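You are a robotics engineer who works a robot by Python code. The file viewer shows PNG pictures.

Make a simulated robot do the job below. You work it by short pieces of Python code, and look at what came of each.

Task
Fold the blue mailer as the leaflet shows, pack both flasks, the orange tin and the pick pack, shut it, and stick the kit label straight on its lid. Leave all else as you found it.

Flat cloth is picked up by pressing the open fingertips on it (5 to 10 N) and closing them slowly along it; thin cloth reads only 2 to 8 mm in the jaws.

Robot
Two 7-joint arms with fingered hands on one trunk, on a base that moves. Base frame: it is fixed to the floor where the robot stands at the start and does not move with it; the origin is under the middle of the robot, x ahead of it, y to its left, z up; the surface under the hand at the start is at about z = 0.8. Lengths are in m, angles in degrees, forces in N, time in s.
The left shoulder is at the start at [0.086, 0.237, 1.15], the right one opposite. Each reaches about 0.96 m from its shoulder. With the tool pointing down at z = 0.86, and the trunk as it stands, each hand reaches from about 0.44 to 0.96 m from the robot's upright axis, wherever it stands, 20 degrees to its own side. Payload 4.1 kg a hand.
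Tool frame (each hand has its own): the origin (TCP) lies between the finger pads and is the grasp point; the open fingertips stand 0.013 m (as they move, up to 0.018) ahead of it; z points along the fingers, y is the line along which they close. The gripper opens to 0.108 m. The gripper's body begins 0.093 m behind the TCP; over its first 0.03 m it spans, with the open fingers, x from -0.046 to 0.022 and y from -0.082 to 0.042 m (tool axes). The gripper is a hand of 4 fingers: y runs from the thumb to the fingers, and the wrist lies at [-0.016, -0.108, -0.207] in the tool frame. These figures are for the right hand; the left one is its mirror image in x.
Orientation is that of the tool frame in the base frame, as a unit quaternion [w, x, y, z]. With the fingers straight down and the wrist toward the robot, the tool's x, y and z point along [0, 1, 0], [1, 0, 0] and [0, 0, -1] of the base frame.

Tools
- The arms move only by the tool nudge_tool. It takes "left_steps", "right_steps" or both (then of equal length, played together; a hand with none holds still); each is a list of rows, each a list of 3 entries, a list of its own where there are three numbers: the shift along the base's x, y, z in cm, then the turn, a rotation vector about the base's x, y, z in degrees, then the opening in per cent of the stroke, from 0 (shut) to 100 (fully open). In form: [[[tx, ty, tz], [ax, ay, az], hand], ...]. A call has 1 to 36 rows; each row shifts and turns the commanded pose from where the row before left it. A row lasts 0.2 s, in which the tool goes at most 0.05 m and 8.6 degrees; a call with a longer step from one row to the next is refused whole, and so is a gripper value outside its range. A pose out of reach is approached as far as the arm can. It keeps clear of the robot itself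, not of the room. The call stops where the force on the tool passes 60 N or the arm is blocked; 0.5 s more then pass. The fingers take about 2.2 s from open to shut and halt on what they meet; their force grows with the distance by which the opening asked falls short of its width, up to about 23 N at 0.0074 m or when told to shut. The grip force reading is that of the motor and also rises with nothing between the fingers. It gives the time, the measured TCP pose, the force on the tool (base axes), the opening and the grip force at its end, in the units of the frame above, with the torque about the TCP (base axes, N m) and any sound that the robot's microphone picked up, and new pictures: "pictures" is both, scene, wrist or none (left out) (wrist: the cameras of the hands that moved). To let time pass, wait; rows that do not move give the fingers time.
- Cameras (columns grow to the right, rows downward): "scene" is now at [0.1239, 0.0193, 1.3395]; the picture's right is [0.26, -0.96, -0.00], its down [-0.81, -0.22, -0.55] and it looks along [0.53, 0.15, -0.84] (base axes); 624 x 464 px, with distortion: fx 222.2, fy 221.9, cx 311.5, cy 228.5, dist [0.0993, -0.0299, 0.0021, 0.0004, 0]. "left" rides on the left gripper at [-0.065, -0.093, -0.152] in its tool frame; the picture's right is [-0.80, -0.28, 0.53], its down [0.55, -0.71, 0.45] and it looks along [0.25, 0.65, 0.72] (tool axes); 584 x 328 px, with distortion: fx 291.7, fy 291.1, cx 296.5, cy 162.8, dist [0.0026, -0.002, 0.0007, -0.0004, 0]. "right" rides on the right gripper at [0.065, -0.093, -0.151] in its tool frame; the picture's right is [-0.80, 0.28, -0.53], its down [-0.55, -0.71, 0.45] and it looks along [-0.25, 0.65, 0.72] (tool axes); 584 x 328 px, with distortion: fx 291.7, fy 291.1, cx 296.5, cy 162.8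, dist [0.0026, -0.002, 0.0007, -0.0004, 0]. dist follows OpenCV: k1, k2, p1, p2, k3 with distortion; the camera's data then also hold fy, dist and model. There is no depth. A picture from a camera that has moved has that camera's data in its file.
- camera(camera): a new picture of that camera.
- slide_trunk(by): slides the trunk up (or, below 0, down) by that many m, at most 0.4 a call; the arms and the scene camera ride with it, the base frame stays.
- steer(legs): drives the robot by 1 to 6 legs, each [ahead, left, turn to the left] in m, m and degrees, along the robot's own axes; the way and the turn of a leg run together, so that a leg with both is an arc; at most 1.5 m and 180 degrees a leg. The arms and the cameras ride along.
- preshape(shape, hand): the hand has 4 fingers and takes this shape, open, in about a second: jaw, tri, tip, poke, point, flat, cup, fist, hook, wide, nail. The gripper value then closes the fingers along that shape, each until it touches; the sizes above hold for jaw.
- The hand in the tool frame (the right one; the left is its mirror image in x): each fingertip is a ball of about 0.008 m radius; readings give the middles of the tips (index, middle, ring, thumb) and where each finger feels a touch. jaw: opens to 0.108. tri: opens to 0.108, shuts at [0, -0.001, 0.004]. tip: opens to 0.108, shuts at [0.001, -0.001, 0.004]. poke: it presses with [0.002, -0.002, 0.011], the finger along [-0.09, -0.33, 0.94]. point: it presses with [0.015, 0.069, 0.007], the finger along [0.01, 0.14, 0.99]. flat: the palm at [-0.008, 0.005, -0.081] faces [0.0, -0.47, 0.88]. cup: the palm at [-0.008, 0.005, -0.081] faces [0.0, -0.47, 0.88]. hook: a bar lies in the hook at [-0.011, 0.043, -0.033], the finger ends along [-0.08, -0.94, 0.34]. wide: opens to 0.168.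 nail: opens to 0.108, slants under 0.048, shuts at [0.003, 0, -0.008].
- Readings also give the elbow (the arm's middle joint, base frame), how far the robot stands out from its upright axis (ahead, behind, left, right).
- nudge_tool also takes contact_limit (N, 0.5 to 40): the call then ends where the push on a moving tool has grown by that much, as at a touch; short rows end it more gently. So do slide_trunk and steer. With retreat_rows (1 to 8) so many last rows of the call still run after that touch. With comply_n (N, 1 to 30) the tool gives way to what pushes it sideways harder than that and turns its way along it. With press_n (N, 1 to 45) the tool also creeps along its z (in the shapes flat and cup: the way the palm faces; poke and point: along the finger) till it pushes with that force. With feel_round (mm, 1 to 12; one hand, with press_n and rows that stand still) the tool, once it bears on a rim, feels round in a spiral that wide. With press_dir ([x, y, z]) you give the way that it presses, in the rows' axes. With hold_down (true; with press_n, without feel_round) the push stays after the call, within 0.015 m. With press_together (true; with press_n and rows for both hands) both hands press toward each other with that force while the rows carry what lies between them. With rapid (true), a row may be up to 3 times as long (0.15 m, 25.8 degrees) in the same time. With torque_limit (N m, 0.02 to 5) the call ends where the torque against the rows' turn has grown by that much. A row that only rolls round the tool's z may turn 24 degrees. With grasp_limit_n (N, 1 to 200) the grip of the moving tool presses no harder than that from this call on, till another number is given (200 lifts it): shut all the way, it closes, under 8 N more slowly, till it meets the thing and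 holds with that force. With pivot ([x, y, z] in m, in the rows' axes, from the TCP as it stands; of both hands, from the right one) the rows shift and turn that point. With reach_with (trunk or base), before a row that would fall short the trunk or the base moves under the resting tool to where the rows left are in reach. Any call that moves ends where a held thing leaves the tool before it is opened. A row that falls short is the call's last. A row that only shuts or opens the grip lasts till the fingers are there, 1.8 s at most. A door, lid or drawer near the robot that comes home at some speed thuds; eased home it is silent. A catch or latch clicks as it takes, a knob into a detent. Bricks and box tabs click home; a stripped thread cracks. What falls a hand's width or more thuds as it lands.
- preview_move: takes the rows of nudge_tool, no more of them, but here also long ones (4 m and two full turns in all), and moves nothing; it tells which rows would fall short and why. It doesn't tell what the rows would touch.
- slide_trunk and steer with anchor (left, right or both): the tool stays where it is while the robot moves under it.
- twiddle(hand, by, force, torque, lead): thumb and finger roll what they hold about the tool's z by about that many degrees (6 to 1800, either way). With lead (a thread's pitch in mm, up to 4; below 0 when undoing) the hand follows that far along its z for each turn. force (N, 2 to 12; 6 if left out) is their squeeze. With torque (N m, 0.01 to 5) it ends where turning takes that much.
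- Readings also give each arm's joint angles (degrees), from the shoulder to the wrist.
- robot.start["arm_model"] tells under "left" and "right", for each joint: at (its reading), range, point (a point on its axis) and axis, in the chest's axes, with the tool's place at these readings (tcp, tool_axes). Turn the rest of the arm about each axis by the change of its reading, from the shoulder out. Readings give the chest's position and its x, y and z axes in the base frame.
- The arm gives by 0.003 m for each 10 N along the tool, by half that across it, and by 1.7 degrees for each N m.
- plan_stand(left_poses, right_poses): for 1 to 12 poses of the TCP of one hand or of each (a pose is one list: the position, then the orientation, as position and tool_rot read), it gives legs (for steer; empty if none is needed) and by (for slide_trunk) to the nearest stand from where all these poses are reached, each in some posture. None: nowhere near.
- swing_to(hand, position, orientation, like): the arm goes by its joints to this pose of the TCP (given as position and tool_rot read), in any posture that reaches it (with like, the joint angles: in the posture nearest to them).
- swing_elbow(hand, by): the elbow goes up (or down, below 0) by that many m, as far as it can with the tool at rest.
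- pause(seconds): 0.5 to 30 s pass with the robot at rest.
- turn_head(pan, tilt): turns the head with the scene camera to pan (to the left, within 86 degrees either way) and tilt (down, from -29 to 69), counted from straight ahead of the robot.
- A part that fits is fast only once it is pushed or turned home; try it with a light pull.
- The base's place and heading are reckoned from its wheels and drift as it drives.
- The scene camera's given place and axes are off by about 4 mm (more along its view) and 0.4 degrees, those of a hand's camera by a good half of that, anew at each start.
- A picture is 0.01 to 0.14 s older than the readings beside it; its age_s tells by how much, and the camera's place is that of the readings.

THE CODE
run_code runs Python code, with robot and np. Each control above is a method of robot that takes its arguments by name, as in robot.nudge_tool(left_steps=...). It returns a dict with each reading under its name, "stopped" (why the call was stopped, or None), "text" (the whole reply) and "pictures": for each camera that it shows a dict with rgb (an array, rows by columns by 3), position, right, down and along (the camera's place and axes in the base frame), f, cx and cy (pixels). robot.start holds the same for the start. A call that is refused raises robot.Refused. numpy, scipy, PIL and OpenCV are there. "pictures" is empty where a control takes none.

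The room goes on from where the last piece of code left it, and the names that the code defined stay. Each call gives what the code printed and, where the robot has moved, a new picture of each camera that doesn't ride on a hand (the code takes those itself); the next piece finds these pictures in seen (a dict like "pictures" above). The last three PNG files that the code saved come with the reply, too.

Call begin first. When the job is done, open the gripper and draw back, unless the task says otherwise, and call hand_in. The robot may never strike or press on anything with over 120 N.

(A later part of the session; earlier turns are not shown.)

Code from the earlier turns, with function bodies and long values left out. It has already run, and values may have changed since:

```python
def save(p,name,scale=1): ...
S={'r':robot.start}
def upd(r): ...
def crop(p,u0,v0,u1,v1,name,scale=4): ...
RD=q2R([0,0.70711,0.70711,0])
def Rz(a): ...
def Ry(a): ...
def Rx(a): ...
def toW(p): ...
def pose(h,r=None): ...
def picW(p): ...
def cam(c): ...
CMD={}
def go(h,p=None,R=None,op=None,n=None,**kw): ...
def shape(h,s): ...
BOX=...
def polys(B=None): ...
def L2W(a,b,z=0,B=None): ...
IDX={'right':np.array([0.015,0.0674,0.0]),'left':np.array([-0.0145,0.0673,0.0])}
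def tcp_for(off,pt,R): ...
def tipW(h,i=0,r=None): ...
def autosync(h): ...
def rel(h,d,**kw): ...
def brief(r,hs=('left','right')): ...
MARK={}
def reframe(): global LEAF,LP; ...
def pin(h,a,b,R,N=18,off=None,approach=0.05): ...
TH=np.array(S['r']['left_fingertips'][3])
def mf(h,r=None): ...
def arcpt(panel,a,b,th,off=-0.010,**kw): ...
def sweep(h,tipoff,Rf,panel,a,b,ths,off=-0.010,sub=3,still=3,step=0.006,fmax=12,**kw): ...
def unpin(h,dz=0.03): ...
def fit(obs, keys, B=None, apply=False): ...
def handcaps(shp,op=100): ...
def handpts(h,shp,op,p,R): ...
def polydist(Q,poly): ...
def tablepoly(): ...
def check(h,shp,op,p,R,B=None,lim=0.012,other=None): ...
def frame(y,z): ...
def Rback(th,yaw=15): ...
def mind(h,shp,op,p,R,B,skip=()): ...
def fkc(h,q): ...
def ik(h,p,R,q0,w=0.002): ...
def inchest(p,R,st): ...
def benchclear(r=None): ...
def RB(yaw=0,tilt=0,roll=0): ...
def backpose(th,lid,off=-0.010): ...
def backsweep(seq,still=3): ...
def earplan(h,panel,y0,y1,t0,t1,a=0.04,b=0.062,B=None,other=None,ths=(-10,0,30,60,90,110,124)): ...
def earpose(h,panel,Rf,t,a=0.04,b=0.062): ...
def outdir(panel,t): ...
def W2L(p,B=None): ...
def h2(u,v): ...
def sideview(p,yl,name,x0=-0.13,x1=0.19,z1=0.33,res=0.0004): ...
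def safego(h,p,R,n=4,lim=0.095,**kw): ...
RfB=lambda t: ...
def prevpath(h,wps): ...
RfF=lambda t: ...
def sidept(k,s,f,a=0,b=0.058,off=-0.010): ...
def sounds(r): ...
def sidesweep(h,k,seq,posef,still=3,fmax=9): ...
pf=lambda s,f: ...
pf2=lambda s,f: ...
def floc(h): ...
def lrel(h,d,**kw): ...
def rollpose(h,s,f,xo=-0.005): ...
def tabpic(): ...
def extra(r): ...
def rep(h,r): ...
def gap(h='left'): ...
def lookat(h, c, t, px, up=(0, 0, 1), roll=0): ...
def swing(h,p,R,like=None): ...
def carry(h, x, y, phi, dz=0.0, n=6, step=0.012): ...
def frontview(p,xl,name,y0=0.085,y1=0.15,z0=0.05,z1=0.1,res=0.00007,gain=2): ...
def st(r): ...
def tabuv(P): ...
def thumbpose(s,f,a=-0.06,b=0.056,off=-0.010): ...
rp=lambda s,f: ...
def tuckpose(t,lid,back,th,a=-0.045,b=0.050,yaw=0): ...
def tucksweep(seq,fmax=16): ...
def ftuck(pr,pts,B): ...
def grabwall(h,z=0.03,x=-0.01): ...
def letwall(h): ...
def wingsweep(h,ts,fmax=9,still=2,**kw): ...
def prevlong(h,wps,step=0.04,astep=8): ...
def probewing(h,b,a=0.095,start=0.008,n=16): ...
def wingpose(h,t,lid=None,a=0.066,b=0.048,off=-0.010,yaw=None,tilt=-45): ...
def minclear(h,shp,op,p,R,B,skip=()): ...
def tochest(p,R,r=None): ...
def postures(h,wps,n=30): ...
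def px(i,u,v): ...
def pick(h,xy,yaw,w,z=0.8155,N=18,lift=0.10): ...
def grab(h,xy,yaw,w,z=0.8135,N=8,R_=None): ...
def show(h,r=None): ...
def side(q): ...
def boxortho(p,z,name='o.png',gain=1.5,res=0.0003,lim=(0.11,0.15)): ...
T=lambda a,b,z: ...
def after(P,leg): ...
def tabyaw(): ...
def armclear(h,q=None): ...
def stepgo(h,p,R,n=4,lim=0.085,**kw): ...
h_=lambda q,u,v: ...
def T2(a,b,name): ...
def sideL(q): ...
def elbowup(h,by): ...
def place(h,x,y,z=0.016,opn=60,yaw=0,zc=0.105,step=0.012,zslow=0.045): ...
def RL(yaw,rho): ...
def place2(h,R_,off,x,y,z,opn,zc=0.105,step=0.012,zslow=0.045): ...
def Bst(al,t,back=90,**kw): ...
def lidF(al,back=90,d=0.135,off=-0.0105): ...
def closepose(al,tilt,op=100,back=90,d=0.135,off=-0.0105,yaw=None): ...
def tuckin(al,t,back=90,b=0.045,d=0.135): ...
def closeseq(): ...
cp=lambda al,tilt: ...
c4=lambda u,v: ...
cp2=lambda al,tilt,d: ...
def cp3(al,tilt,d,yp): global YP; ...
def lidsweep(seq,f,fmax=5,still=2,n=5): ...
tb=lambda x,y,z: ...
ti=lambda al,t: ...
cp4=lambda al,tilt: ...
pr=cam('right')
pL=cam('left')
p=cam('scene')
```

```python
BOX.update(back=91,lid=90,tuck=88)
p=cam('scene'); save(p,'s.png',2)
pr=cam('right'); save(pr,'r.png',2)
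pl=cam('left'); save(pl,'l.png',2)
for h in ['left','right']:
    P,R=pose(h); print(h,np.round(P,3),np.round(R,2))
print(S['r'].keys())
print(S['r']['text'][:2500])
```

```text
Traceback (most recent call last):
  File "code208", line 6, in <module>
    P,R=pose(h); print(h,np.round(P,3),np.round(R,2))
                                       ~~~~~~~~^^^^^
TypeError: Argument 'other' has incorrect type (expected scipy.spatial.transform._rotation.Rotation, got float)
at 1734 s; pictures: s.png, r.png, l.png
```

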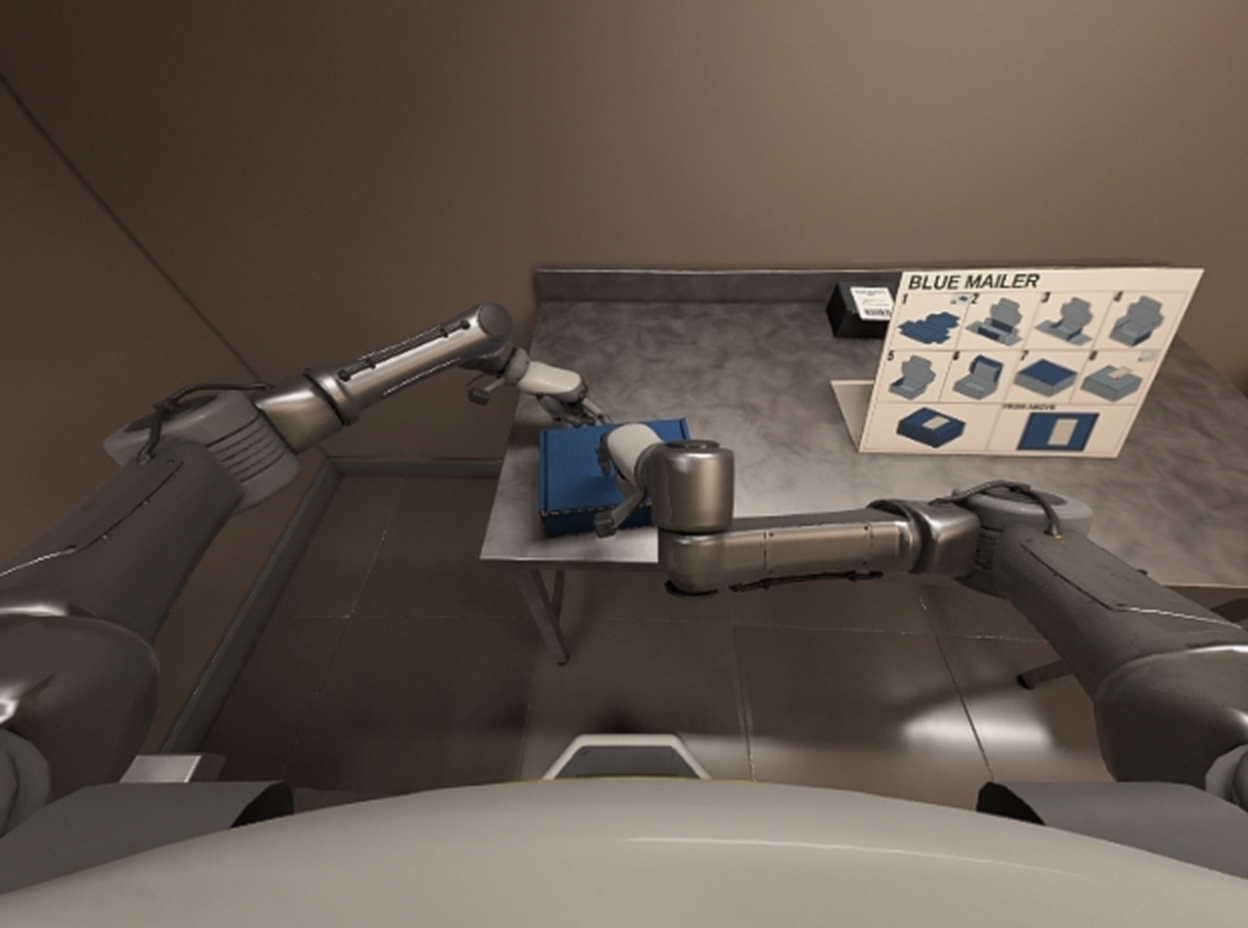

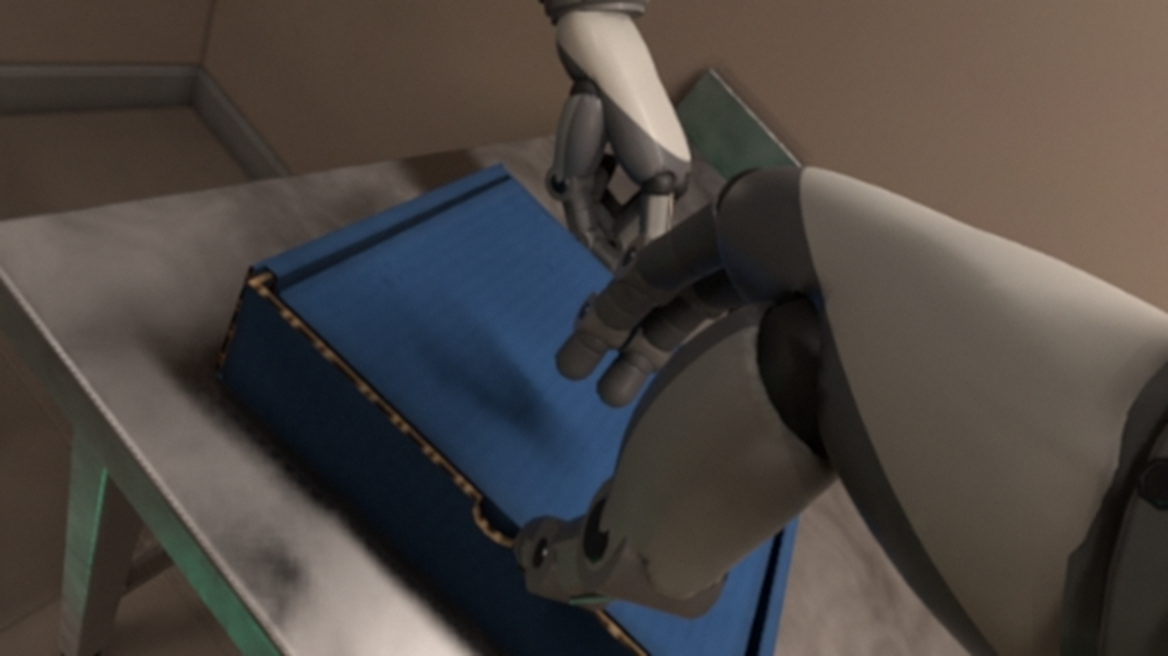

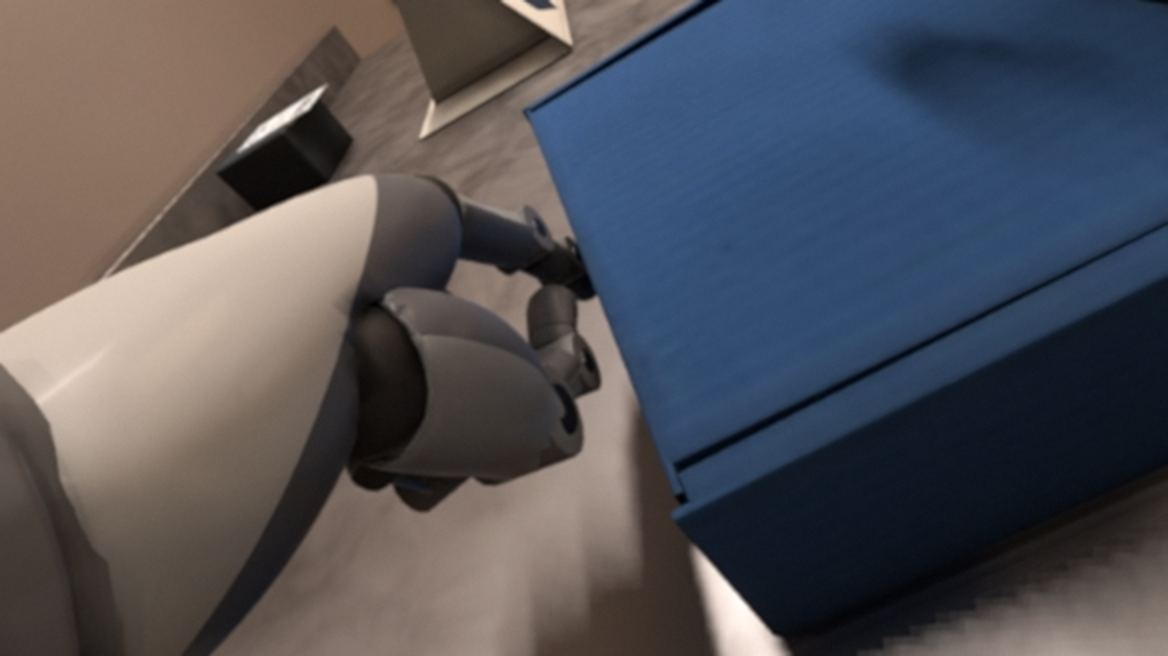

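```python
print(S['r']['text'][:3000])
P,Rl=pose('left'); print(np.round(P,3), np.round(W2L(P),3))
print(np.round(W2L(tipW('left',0)),3))
P,Rr=pose('right'); print(np.round(P,3), np.round(W2L(P),3))
print(armclear('left'),armclear('right'))
print(IDX, TH)
print(np.round(RB(0,0).as_matrix(),2), np.round(RB(0,-60).as_matrix(),2), np.round(RB(-90,-60).as_matrix(),2))
print(np.round(RD.as_matrix(),2))
```

```text
time: 1734.2
left_position: [0.263, 0.4539, 0.8358]
left_tool_rot: [0.105, 0.964, 0.241, -0.049]
left_contact_force: [0.0, -0.4, 1.3]
left_mean force: [0.29, 0.07, 0.07]
left_torque: [0.03, 0.01, 0.03]
left_opening: 0.0
left_grip_force: 0.0
left_shape: point
left_fingertips: [[-0.0147, 0.0677, 0.0001], [0.0101, -0.0084, -0.061], [0.0273, -0.0096, -0.0679], [-0.0111, 0.0333, -0.0284]]
left_joint angles: [54.7, 36.9, -57.4, 72.8, 108.9, -58.4, -55.7]
left_elbow: [-0.098, 0.6324, 1.1092]
right_position: [0.1337, 0.31, 0.9238]
right_tool_rot: [0.029, 0.375, 0.924, 0.073]
right_contact_force: [0.1, -0.1, -0.8]
right_mean force: [0.06, -0.1, 0.05]
right_torque: [0.0, 0.0, -0.02]
right_opening: 0.0482
right_grip_force: 0.0
right_shape: jaw
right_fingertips: [[0.0092, 0.032, 0.0042], [-0.01, 0.032, 0.0055], [-0.0284, 0.0317, 0.0006], [-0.0042, -0.0321, 0.0025]]
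right_joint angles: [43.2, 32.8, -75.5, 132.0, 4.9, -88.3, 74.0]
right_elbow: [0.1609, -0.1075, 1.0276]
trunk travel left (down, up): [-0.767, 0.173]
robot x, y, heading: [-0.3133, 0.1107, 23.2]
stands out: [0.745, 0.289, 0.476, 0.449]
chest position: [-0.3068, 0.1102, 1.2576]
chest axes: [[0.9193, 0.3936, -0.0043], [-0.3936, 0.9193, -0.0003], [0.0038, 0.002, 1.0]]
head pan, tilt: [0.0, 52.1]
[0.665 0.088 0.836] [0.107 0.065 0.036]
[ 0.091 -0.001  0.05 ]
[0.49  0.007 0.924] [-0.077  0.004  0.124]
{'box': 0.127, 'leaf': 0.63, 'wall': 0.436, 'low': 0.181} {'box': 0.214, 'leaf': 0.374, 'wall': 0.725, 'low': 0.226}
{'right': array([0.015 , 0.0674, 0.    ]), 'left': array([-0.0145,  0.0673,  0.    ])} [ 0.0023 -0.0309 -0.0087]
[[-0.11  0.99  0.  ]
 [ 0.99  0.11  0.  ]
 [ 0.    0.   -1.  ]] [[-0.11  0.5   0.86]
 [ 0.99  0.06  0.1 ]
 [ 0.    0.87 -0.5 ]] [[ 0.99  0.06  0.1 ]
 [ 0.11 -0.5  -0.86]
 [ 0.    0.87 -0.5 ]]
[[ 0.  1.  0.]
 [ 1.  0.  0.]
 [ 0.  0. -1.]]
at 1734 s; pictures: none, as the robot has not moved
```

```python
Rl=CMD['left'][1] if isinstance(CMD['left'],(list,tuple)) else None
print(CMD['left'])
Rl=pose('left')[1]
def tipgo(h,loc,R,**kw):
    return go(h,tcp_for(IDX[h],L2W(np.array(loc)),R),R,**kw)
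r=tipgo('left',(0.112,0,0.06),Rl,contact_limit=4)
r=tipgo('left',(0.13,0.09,0.10),Rl)
print(armclear('left'))
r=rel('right',(-0.02,0,0.06))
print(armclear('right'))
```

```text
(array([0.6658, 0.0894, 0.8361]), Rotation.from_matrix(array([[ 0.9874,  0.0994, -0.1229],
                            [ 0.0751, -0.9792, -0.1883],
                            [-0.1391,  0.1767, -0.9744]])))
Traceback (most recent call last):
  File "code210", line 6, in <module>
    r=tipgo('left',(0.112,0,0.06),Rl,contact_limit=4)
  File "code210", line 5, in tipgo
    return go(h,tcp_for(IDX[h],L2W(np.array(loc)),R),R,**kw)
                               ~~~^^^^^^^^^^^^^^^
TypeError: L2W() missing 1 required positional argument: 'b'
at 1734 s; pictures: none, as the robot has not moved
```

```python
print(L2W(0.0,0.0), L2W(0.1,0.0))
try: print(L2W(0.1,0,0.05))
except Exception as e: print(e)
```

```text
[0.5662 0.0121 0.8   ] [0.6656 0.0232 0.8   ]
[0.6656 0.0232 0.85  ]
at 1734 s; pictures: none, as the robot has not moved
```

```python
Rl=CMD['left'][1]
def tipgo(h,loc,R,**kw):
    return go(h,tcp_for(IDX[h],L2W(*loc),R),R,**kw)
r=tipgo('left',(0.112,0,0.06),Rl,contact_limit=4)
r=tipgo('left',(0.13,0.09,0.10),Rl)
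print(armclear('left'))
r=rel('right',(-0.02,0,0.06))
print(armclear('right'))
pr=cam('right'); save(pr,'r.png',2)
pl=cam('left'); save(pl,'l.png',2)
```

```text
t=1735.6 stopped=None
 left p=[0.6838 0.0906 0.8464] rv=[-14.5  -2.3 -84.7] F=[ 0.2 -0.7 -0.1] T=[0.02 0.01 0.01] op=0.0000 gf=0.1
t=1736.6 stopped=None
 left p=[0.6938 0.1807 0.8859] rv=[-14.4  -2.6 -84.7] F=[-0.8 -0.3  0.3] T=[-0.   -0.01 -0.01] op=0.0000 gf=0.0
{'box': 0.227, 'leaf': 0.722, 'wall': 0.409, 'low': 0.232}
t=1737.5 stopped=None
 right p=[0.4704 0.0082 0.9865] rv=[ 1.9 -9.  22.5] F=[ 0.5  0.6 -0.5] T=[0.   0.01 0.  ] op=0.0483 gf=0.0 leaf=0.36
{'box': 0.268, 'leaf': 0.365, 'wall': 0.743, 'low': 0.248}
at 1737 s; pictures: scene, r.png, l.png
```

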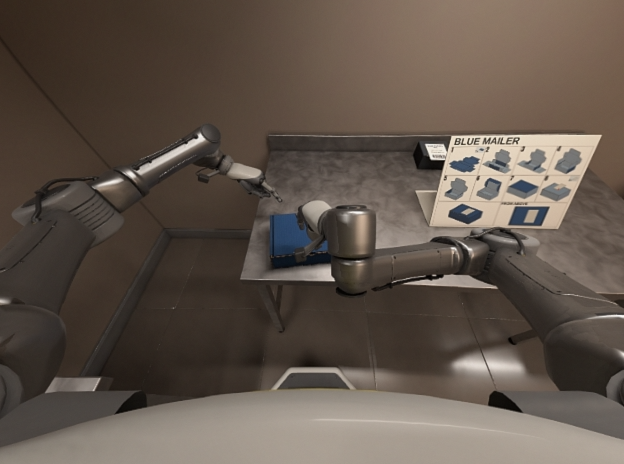

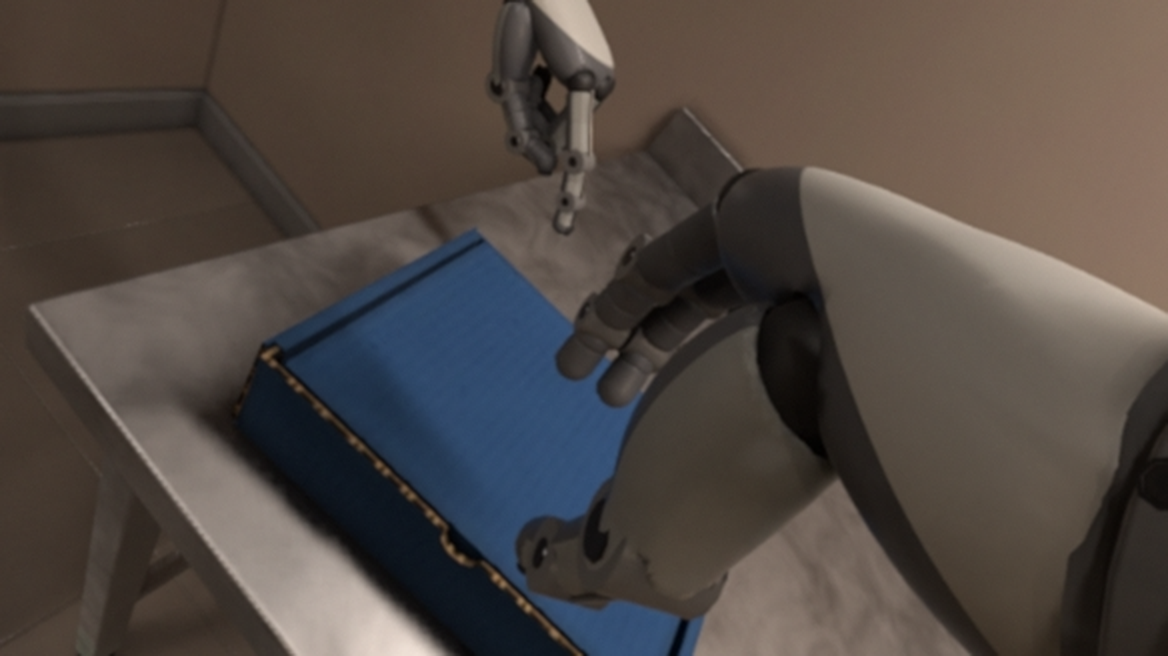

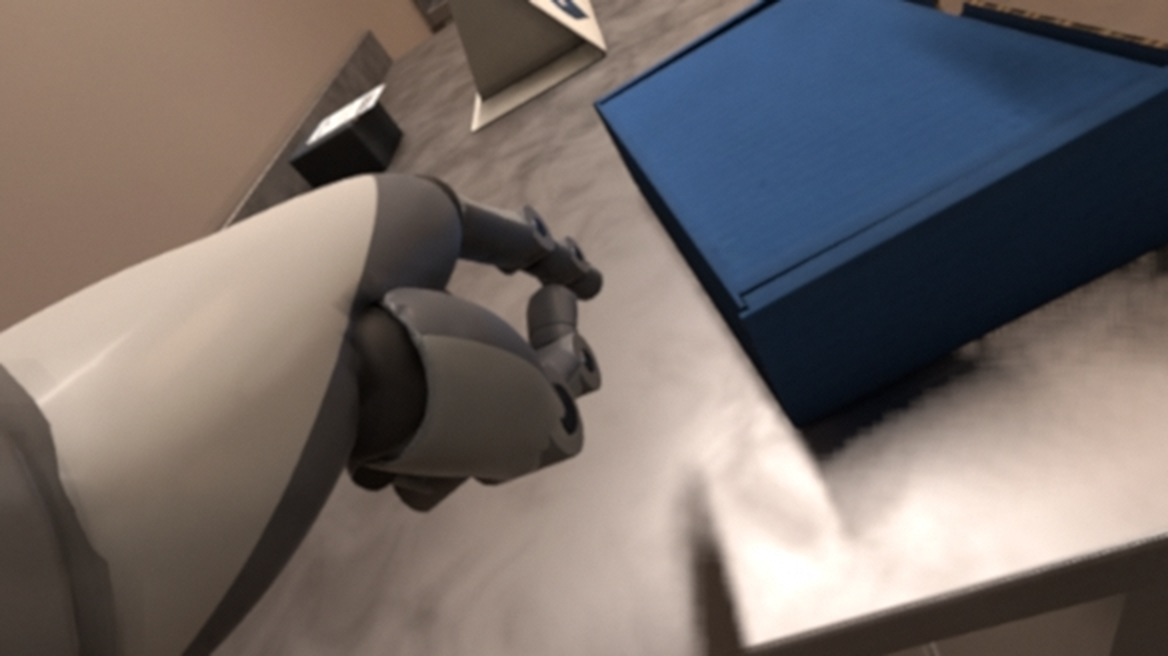

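```python
print(np.round(CMD['right'][0],3))
R0=CMD['right'][1]
r=stepgo('right',np.array([0.48,-0.15,1.02]),Rz(10)*RD,n=3)
p=cam('scene'); crop(p,230,170,390,300,'s.png',6)
# left camera view of the front-left corner
Rl=CMD['left'][1]
r=stepgo('left',CMD['left'][0]+np.array([-0.13,0.04,0.0]),Rl,n=3)
pl=cam('left'); save(pl,'l.png',2)
```

```text
[0.47  0.006 0.985]
right hand would fall short: row 4, 5 (row 4: joint 4, 6 at its end (1 is at the shoulder); short by 0.023 m and 2.0 degrees; another posture of the arm reaches the last pose; with reach_with the robot looks for a place from which the rows are in reach)
{'box': 0.241, 'leaf': 0.777, 'wall': 0.538, 'low': 0.231} [43.5, 61.4, -51.7, 99.9, 114.2, -57.8, -53.8]
at 1740 s; pictures: scene, s.png, l.png
```

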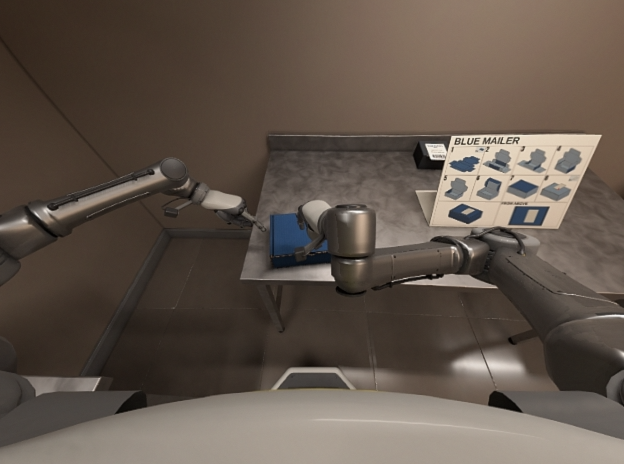

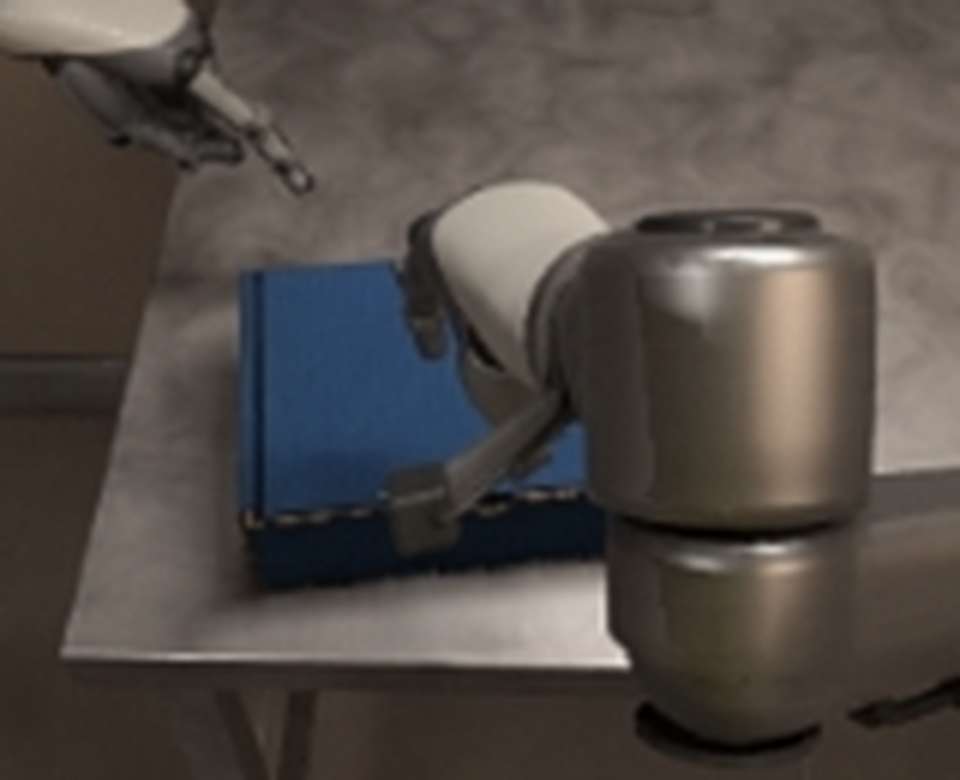

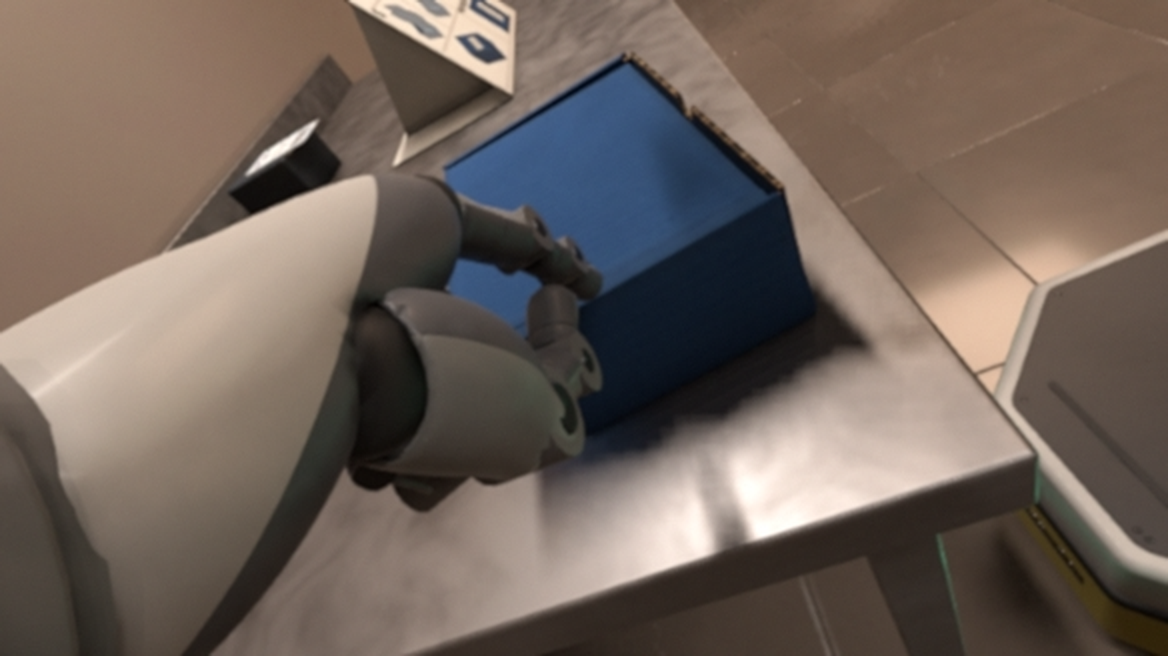

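```python
from scipy.spatial.transform import Rotation as Rot
print('start in W',np.round(toW(np.array([0,0,0.])),3), np.round(tabuv(toW(np.array([0,0,0.]))),3), tabyaw())
print('now uv',np.round(tabuv(np.array([0,0,0.])),3))
am=robot.start['arm_model']['left']
print(am.keys() if isinstance(am,dict) else am)
print(am)
FL,FR,BL,BR=[MARK[k] for k in ['labFL','labFR','labBL','labBR']]
ax=(BL+BR-FL-FR); ax[2]=0; ax/=np.linalg.norm(ax); lyaw=np.degrees(np.arctan2(ax[1],ax[0])); print(lyaw)
def Rhand(yaw,pitch,roll=0):
    # thumb under, fingers on top, pointing along yaw, pitched down
    return Rz(yaw)*Ry(pitch)*Rx(roll)*Rot.from_matrix(np.array([[0,0,1],[1,0,0],[0,1,0.]]))
print(np.round(Rhand(0,25).as_matrix(),2))
pg=FL+ax*0.016+np.array([ax[1],-ax[0],0])*0.022
res=postures('left',[(np.array([0.55,0.05,0.9]),Rhand(-60,25))],20)
print(res)
```

```text
start in W [ 0.245 -0.225  0.   ] [-0.178  0.451] -0.8371473011225675
now uv [-0.425  0.229]
dict_keys(['at', 'range', 'point', 'axis', 'slides', 'tcp', 'tool_axes'])
{'at': [46.91, 60.82, -18.43, 127.91, 59.2, -103.15, 54.68], 'range': [[-66.0, 170.0], [-23.0, 147.0], [-147.0, 147.0], [2.0, 144.0], [-164.0, 164.0], [-115.0, 115.0], [-172.0, 172.0]], 'point': [[0.0654, 0.1652, 0.0006], [0.0813, 0.2367, 0.0073], [0.1421, 0.3292, -0.0232], [0.3095, 0.5331, -0.0802], [0.371, 0.4619, -0.0228], [0.4829, 0.3213, 0.1267], [0.5163, 0.3214, 0.083]], 'axis': [[0.0012, -0.9552, -0.2959], [0.6803, -0.2161, 0.7003], [-0.5296, -0.8055, 0.2659], [0.2655, -0.4552, -0.8499], [-0.3102, 0.7943, -0.5224], [-0.6481, -0.5787, -0.495], [-0.6067, -0.0005, 0.7949]], 'slides': [False, False, False, False, False, False, False], 'tcp': [0.5924, 0.3052, -0.0795], 'tool_axes': [[-0.0008, 1.0, 0.0], [1.0, 0.0008, 0.0062], [0.0062, 0.0, -1.0]]}
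-3.389511716433004
[[ 0.    0.42  0.91]
 [ 1.    0.    0.  ]
 [ 0.    0.91 -0.42]]
margin 49 [  9.  34. -44.  95.  -7.  29.  39.] [  9.  34. -44.  95.  -7.  29.  39.] elbow [0.16 0.43 0.94] [0.16 0.43 0.94]
margin 43 [ 15.  41. -54. 101.  19.  26.  18.] [ 15.  41. -54. 101.  19.  26.  18.] elbow [0.19 0.46 0.97] [0.19 0.46 0.97]
margin 41 [  3.  18. -22.  88. -46.  42.  67.] [  3.  18. -22.  88. -46.  42.  67.] elbow [0.13 0.35 0.9 ] [0.13 0.35 0.9 ]
margin 35 [ 39.  53. -86. 109.  69.  42. -20.] [ 39.  53. -86. 109.  69.  42. -20.] elbow [0.29 0.5  1.08] [0.29 0.5  1.08]
margin 33 [  0.  10.  -5. 108. 102. -50. -77.] [  0.  10.  -5. 108. 102. -50. -77.] elbow [0.11 0.3  0.88] [0.11 0.3  0.88]
margin 13 [  32.   50.  -63.   91. -147.  -36. -159.] [  32.   50.  -63.   91. -147.  -36. -159.] elbow [0.27 0.49 1.05] [0.27 0.49 1.05]
[(np.float64(48.586231746917676), array([[  9.4975,  33.8382, -43.562 ,  95.4138,  -7.1658,  28.9572,  38.5769]])), (np.float64(42.94822074032051), array([[ 14.6712,  40.9098, -53.673 , 101.0518,  18.5625,  26.3455,  17.5659]])), (np.float64(41.45097476441562), array([[  3.393 ,  18.451 , -22.2234,  87.7231, -46.4277,  42.4143,  66.9527]])), (np.float64(35.08081922199359), array([[ 39.1361,  53.1806, -85.9783, 108.9192,  68.6561,  41.7531, -19.7017]])), (np.float64(33.43199069631941), array([[  0.4238,  10.432 ,  -4.5139, 108.0389, 102.3529, -50.4957, -77.3424]])), (np.float64(13.022526867444725), array([[  31.9597,   50.2847,  -62.9075,   91.0008, -146.6967,  -36.4245, -158.9775]]))]
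at 1740 s; pictures: none, as the robot has not moved
```

```python
def aft(P,R,legs):
    P=np.array(P,float)
    for l in legs:
        P=after(P,l); R=Rz(-l[2])*R
    return P,R
pg=FL+ax*0.016+np.array([ax[1],-ax[0],0])*0.022
Rg=Rhand(lyaw-68,25)
for legs in ([[0,-0.112,0],[0,0,-23],[0.255,0,0]], [[0,-0.15,0],[0.23,0,0]],[[0,-0.2,0],[0,0,-12],[0.23,0,0]]):
    print(legs)
    P1,R1=aft(pg,Rg,legs); P0,R0=aft(pg-Rg.apply([0,0,0.10])*np.array([1,1,0]),Rg,legs); P2,R2=aft(pg+np.array([-0.02,0.02,0.1]),Rg,legs)
    print(np.round(P1,3), 'corner',np.round(aft(MARK['corner'],Rg,legs)[0],3),'fr',np.round(aft(MARK['frontright'],Rg,legs)[0],3))
    res=postures('left',[(P0,R0),(P1,R1),(P2,R2)],16)
```

```text
[[0, -0.112, 0], [0, 0, -23], [0.255, 0, 0]]
Traceback (most recent call last):
  File "code215", line 10, in <module>
    P1,R1=aft(pg,Rg,legs); P0,R0=aft(pg-Rg.apply([0,0,0.10])*np.array([1,1,0]),Rg,legs); P2,R2=aft(pg+np.array([-0.02,0.02,0.1]),Rg,legs)
          ~~~^^^^^^^^^^^^
  File "code215", line 4, in aft
    P=after(P,l); R=Rz(-l[2])*R
  File "code167", line 6, in after
    def after(P,leg): return np.array([Rz(leg[2]).apply(p)+[leg[0],leg[1],0] for p in P])
                                       ~~~~~~~~~~~~~~~~^^^
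IndexError: tuple index out of range
at 1740 s; pictures: none, as the robot has not moved
```

```python
def aft(P,R,legs):
    P=np.array(P,float)
    for l in legs:   # pure shifts or pure turns only
        P=Rz(-l[2]).apply(P-np.array([l[0],l[1],0])); R=Rz(-l[2])*R
    return P,R
for legs in ([[0,-0.112,0],[0,0,-23],[0.255,0,0]], [[0,-0.15,0],[0.23,0,0]],[[0,-0.2,0],[0,0,-12],[0.23,0,0]]):
    print(legs)
    P1,R1=aft(pg,Rg,legs); P0,R0=aft(pg-Rg.apply([0,0,0.10])*np.array([1,1,0]),Rg,legs); P2,R2=aft(pg+np.array([-0.02,0.02,0.1]),Rg,legs)
    print(np.round(P1,3), 'corner',np.round(aft(MARK['corner'],Rg,legs)[0],3),'fr',np.round(aft(MARK['frontright'],Rg,legs)[0],3))
    res=postures('left',[(P0,R0),(P1,R1),(P2,R2)],16)
```

```text
[[0, -0.112, 0], [0, 0, -23], [0.255, 0, 0]]
[ 0.787 -0.015  0.871] corner [0.009 0.476 0.8  ] fr [ 0.277 -0.194  0.8  ]
margin 45 [ 41.  36. -75.  76.  63.  39.  -6.] [ 39.  30. -53.  83.  55.  16.  -6.] elbow [0.34 0.41 1.03] [0.34 0.38 1.01]
margin 35 [ 25.  16. -32.  60. -14.  36.  41.] [ 34.  22. -42.  75.   9.  17.  30.] elbow [0.26 0.31 0.93] [0.32 0.33 0.97]
margin 25 [ 21.   5.   2.  76. 105. -45. -92.] [ 29.  12. -14.  85.  99. -26. -72.] elbow [0.25 0.26 0.92] [0.29 0.29 0.94]
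margin 14 [  48.   36.  -73.   55. -134.  -46. -158.] [  52.   36.  -63.   65. -138.  -30. -157.] elbow [0.37 0.4  1.06] [0.39 0.39 1.09]
margin 4 [  73.  -16.  125.   68.   20. -103. -123.] [  89.  -19.  135.   75.   12.  -99. -122.] elbow [0.41 0.09 1.11] [0.42 0.04 1.19]
[[0, -0.15, 0], [0.23, 0, 0]]
[ 0.723 -0.382  0.871] corner [0.199 0.373 0.8  ] fr [ 0.183 -0.349  0.8  ]
[[0, -0.2, 0], [0, 0, -12], [0.23, 0, 0]]
[ 0.772 -0.127  0.871] corner [0.101 0.503 0.8  ] fr [ 0.236 -0.206  0.8  ]
margin 28 [ 42.  22. -68.  59.  33.  40.  18.] [ 51.  23. -68.  72.  52.  25.   6.] elbow [0.35 0.32 1.  ] [0.39 0.31 1.05]
margin 27 [ 35.  12. -44.  49.  -6.  42.  39.] [ 50.  23. -67.  72.  48.  25.   8.] elbow [0.32 0.27 0.96] [0.39 0.31 1.04]
margin 19 [ 30.   4.  -5.  64. 112. -48. -98.] [ 36.   6. -17.  74. 107. -33. -81.] elbow [0.3  0.24 0.94] [0.33 0.24 0.97]
margin 2 [  74.  -17.  126.   54.   12.  -97. -126.] [  90.  -21.  137.   62.    6.  -94. -124.] elbow [0.41 0.08 1.11] [0.41 0.03 1.2 ]
at 1740 s; pictures: none, as the robot has not moved
```

```python
def RT(yaw,tilt=0): return Rz(yaw)*Ry(tilt)*RD
print(np.round(RT(0,-20).as_matrix(),2))
wps=[(np.array([0.50,-0.15,0.985]),RT(10,-20)),(np.array([0.50,-0.35,0.985]),RT(-5,-20)),(np.array([0.48,-0.52,1.0]),RT(-18,-15)),(np.array([0.42,-0.65,1.0]),RT(-30,-5)),(np.array([0.30,-0.72,1.0]),RT(-45,0))]
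print(prevlong('right',wps))
```

```text
[[ 0.    0.94  0.34]
 [ 1.    0.    0.  ]
 [ 0.    0.34 -0.94]]
every row is in reach
at 1740 s; pictures: scene
```

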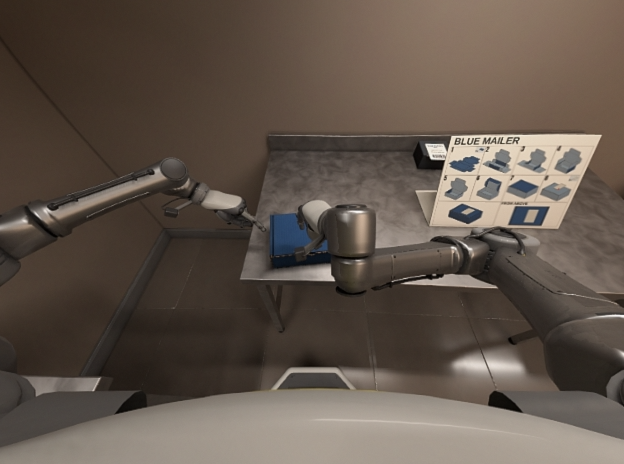

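```python
for p_,R_ in wps:
    r=stepgo('right',p_,R_,n=2)
p=cam('scene'); crop(p,230,170,390,300,'s.png',6)
boxortho(p,0.873,'o.png')
```

```text
{'box': 0.275, 'leaf': 0.462, 'wall': 0.748, 'low': 0.127} [11.7, 28.4, -39.3, 144.3, -6.8, -88.7, 42.3]
right hand would fall short: row 2, 3, 4, 5 (row 2: the arm would meet the robot's body; short by 0.038 m and 3.0 degrees; another posture of the arm reaches the last pose; with reach_with the robot looks for a place from which the rows are in reach)
right hand would fall short: row 1, 2, 3, 4, 5, 6, 7, 8, 9, 10 (row 1: the arm would meet the robot's body; short by 0.005 m and 0.0 degrees; another posture of the arm reaches the last pose; with reach_with the robot looks for a place from which the rows are in reach)
right hand would fall short: row 1, 2, 3, 4, 5, 6, 7, 8, 9, 10, 11, 12, 13 (row 1: the arm would meet the robot's body; short by 0.012 m and 1.0 degrees; another posture of the arm reaches the last pose; with reach_with the robot looks for a place from which the rows are in reach)
right hand would fall short: row 1, 2, 3, 4, 5, 6, 7, 8, 9, 10, 11, 12, 13, 14, 15, 16 (row 1: joint 4 at its end (1 is at the shoulder); short by 0.018 m and 2.0 degrees; another posture of the arm reaches the last pose; with reach_with the robot looks for a place from which the rows are in reach)
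at 1743 s; pictures: scene, s.png, o.png
```

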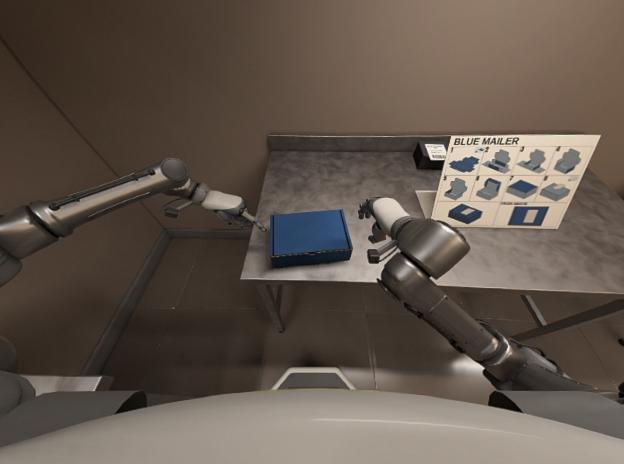

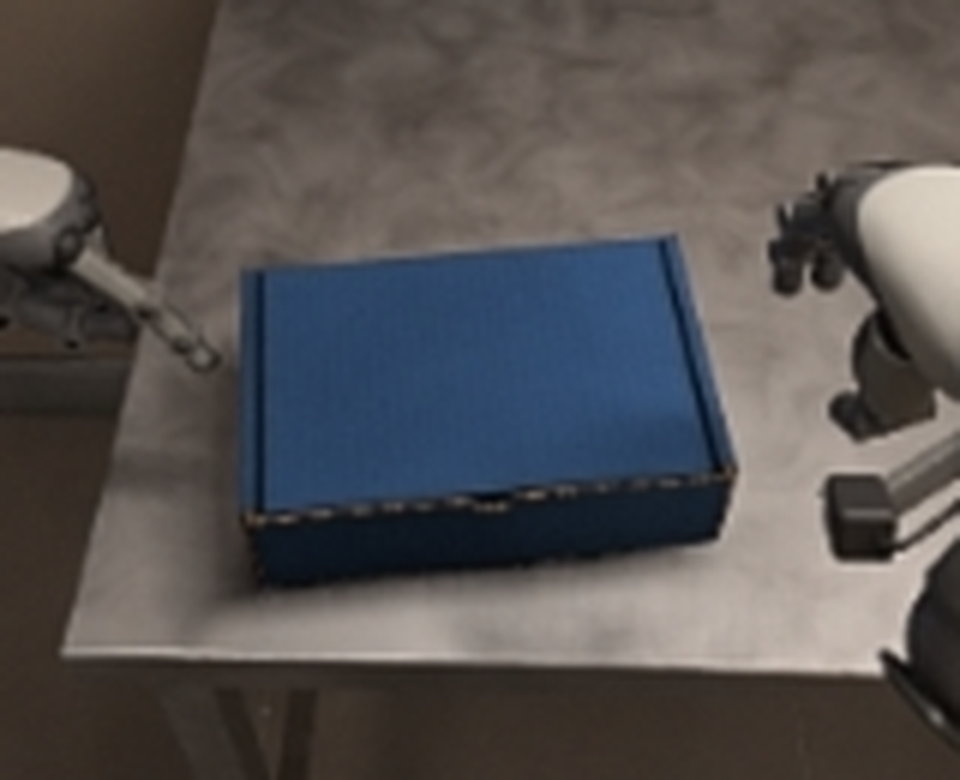

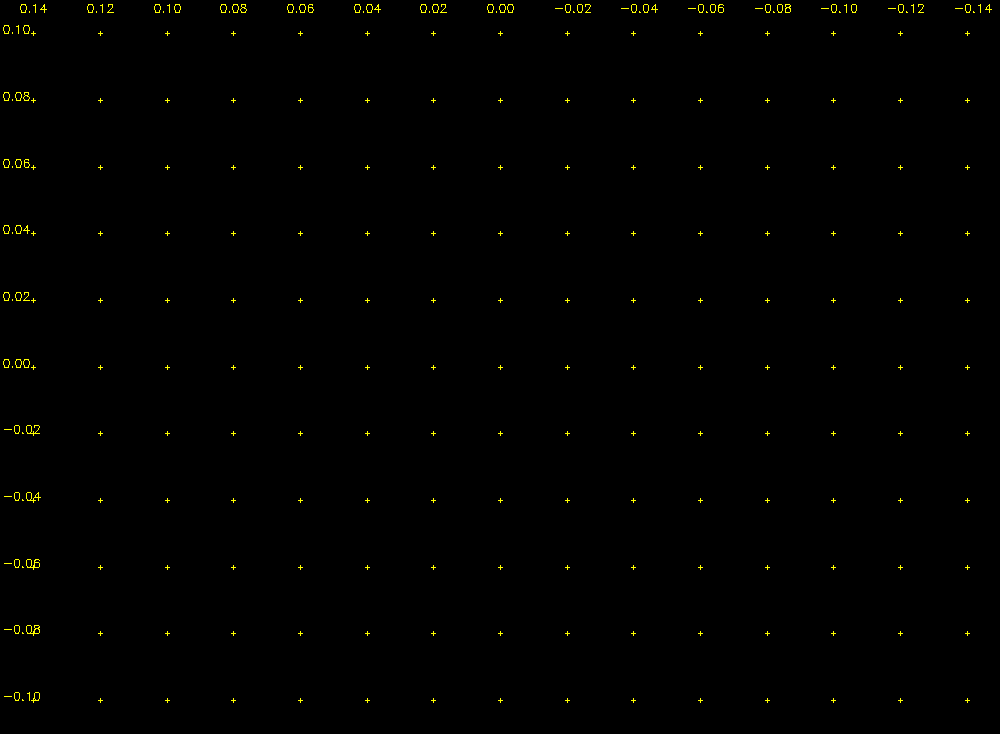

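```python
wps=[(np.array([0.55,-0.20,0.99]),RT(5,-5)),(np.array([0.54,-0.38,0.99]),RT(-8,0)),(np.array([0.49,-0.52,1.0]),RT(-18,0)),(np.array([0.42,-0.65,1.0]),RT(-30,0)),(np.array([0.30,-0.72,1.0]),RT(-45,0))]
print(prevlong('right',wps))
for p_,R_ in wps:
    r=stepgo('right',p_,R_,n=2)
    print(np.round(pose('right')[0],3))
p=cam('scene')
boxortho(p,0.073,'o.png')
```

```text
every row is in reach
{'box': 0.292, 'leaf': 0.391, 'wall': 0.663, 'low': 0.16} [22.3, 30.0, -26.9, 136.3, 15.2, -102.7, 42.0]
[ 0.55 -0.2   0.99]
{'box': 0.384, 'leaf': 0.335, 'wall': 0.659, 'low': 0.184} [12.8, 40.7, -4.2, 132.6, 28.7, -100.8, 37.6]
[ 0.54  -0.379  0.991]
{'box': 0.493, 'leaf': 0.374, 'wall': 0.705, 'low': 0.202} [1.5, 46.2, 15.5, 129.0, 36.5, -96.8, 32.4]
[ 0.493 -0.518  1.   ]
{'box': 0.576, 'leaf': 0.43, 'wall': 0.774, 'low': 0.215} [-9.2, 47.7, 32.6, 121.9, 40.1, -92.8, 26.7]
[ 0.419 -0.649  1.001]
{'box': 0.593, 'leaf': 0.529, 'wall': 0.886, 'low': 0.21} [-20.8, 43.0, 47.7, 123.3, 39.0, -93.7, 27.3]
[ 0.298 -0.716  1.   ]
at 1753 s; pictures: scene, o.png
```

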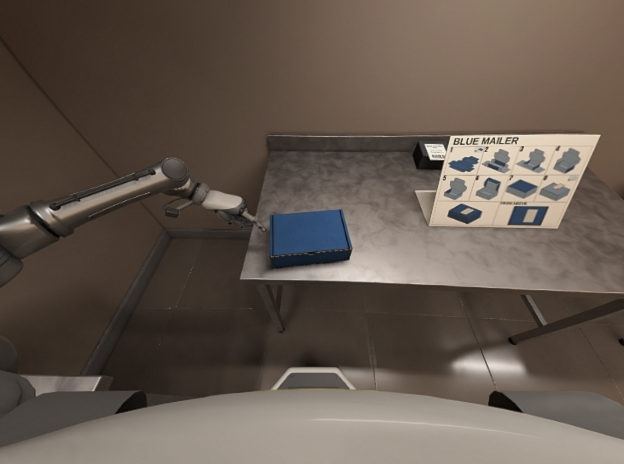

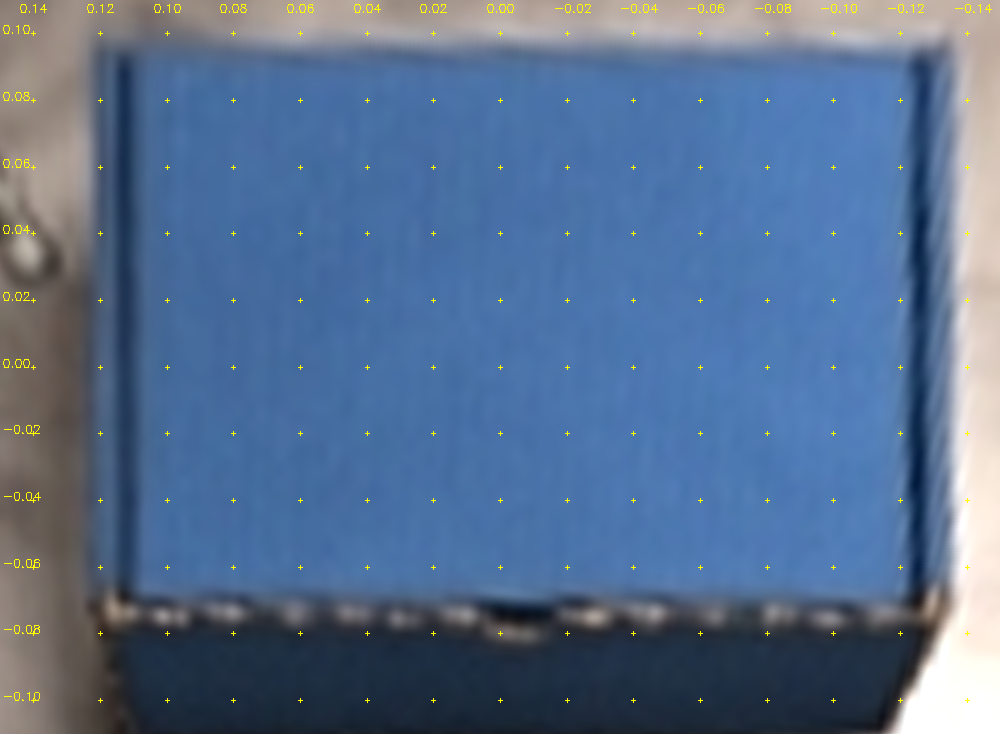

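```python
Rl=CMD['left'][1]
r=stepgo('left',np.array([0.58,0.24,1.05]),Rl,n=3)
r=shape('left','tri'); show('left'); print(S['r']['left_fingertips'])
res=postures('left',[(np.array([0.60,0.15,1.10]),Rhand(-50,25))],20)
```

```text
{'box': 0.381, 'leaf': 0.813, 'wall': 0.523, 'low': 0.397} [54.7, 70.0, -45.2, 102.2, 124.7, -68.3, -46.1]
t1756.8 z1.0504 op 0.1027 gf 0.0 F [-1.1  0.2 -0.6] touch None tips [(62.6, 4.1), (52.0, 5.1), (-8.7, -60.9), (-54.1, 3.6)]  
[[-0.0102, 0.0626, 0.0041], [0.0095, 0.052, 0.0051], [0.0274, -0.0087, -0.0609], [0.0057, -0.0541, 0.0036]]
margin 39 [ 11.  27.  -3. 105. -70.  36. 111.] [ 11.  27.  -3. 105. -70.  36. 111.] elbow [0.18 0.41 0.93] [0.18 0.41 0.93]
margin 35 [ 13.  44. -22. 109. -36.  17.  86.] [ 13.  44. -22. 109. -36.  17.  86.] elbow [0.18 0.49 0.99] [0.18 0.49 0.99]
margin 30 [ 14.  49. -28. 114. -10.  10.  62.] [ 14.  49. -28. 114. -10.  10.  62.] elbow [0.18 0.51 1.01] [0.18 0.51 1.01]
margin 23 [  31.   69.  -41.  109. -138.  -18. -149.] [  31.   69.  -41.  109. -138.  -18. -149.] elbow [0.23 0.57 1.15] [0.23 0.57 1.15]
margin 17 [  9.  32.  -5. 127.  82. -30. -31.] [  9.  32.  -5. 127.  82. -30. -31.] elbow [0.17 0.44 0.94] [0.17 0.44 0.94]
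margin 15 [ 38.  74. -58. 129.  98.  26. -29.] [ 38.  74. -58. 129.  98.  26. -29.] elbow [0.24 0.58 1.19] [0.24 0.58 1.19]
at 1757 s; pictures: scene
```

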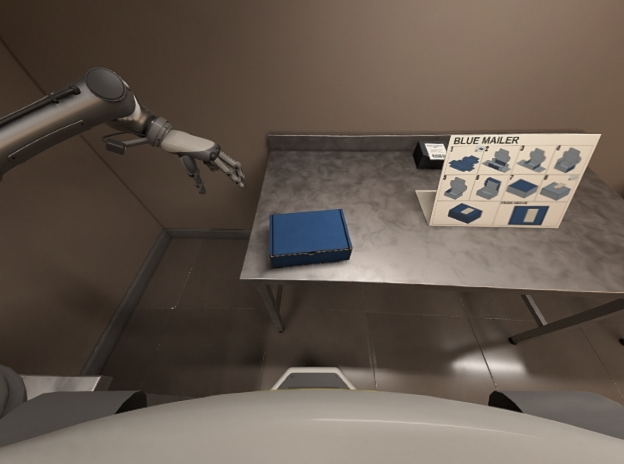

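```python
res=postures('left',[(np.array([0.66,0.15,1.10]),Rhand(-60,30))],20)
r=swing('left',np.array([0.66,0.15,1.10]),Rhand(-60,30),like=[45,62,-62,105,95,25,-25])
print(S['r']['left_joint angles'],armclear('left'), np.round(pose('left')[0],3))
pl=cam('left'); save(pl,'l.png',2)
```

```text
margin 53 [ 25.  42. -21.  91. -43.  36.  96.] [ 25.  42. -21.  91. -43.  36.  96.] elbow [0.26 0.47 1.01] [0.26 0.47 1.01]
margin 44 [ 32.  57. -44. 100.   3.  23.  61.] [ 32.  57. -44. 100.   3.  23.  61.] elbow [0.26 0.53 1.09] [0.26 0.53 1.09]
margin 33 [ 22.  26.   4. 111.  94. -53. -42.] [ 22.  26.   4. 111.  94. -53. -42.] elbow [0.25 0.39 0.96] [0.25 0.39 0.96]
margin 31 [  72.   71.  -90.   91. -129.  -41. -141.] [  72.   71.  -90.   91. -129.  -41. -141.] elbow [0.33 0.53 1.28] [0.33 0.53 1.28]
None [50.9, 70.6, -71.9, 111.0, 58.9, 26.9, 14.4] 0.39835199272996785
[50.9, 70.6, -72.0, 111.0, 58.8, 27.0, 14.5] {'box': 0.297, 'leaf': 0.774, 'wall': 0.55, 'low': 0.313} [0.659 0.15  1.1  ]
at 1760 s; pictures: scene, l.png
```

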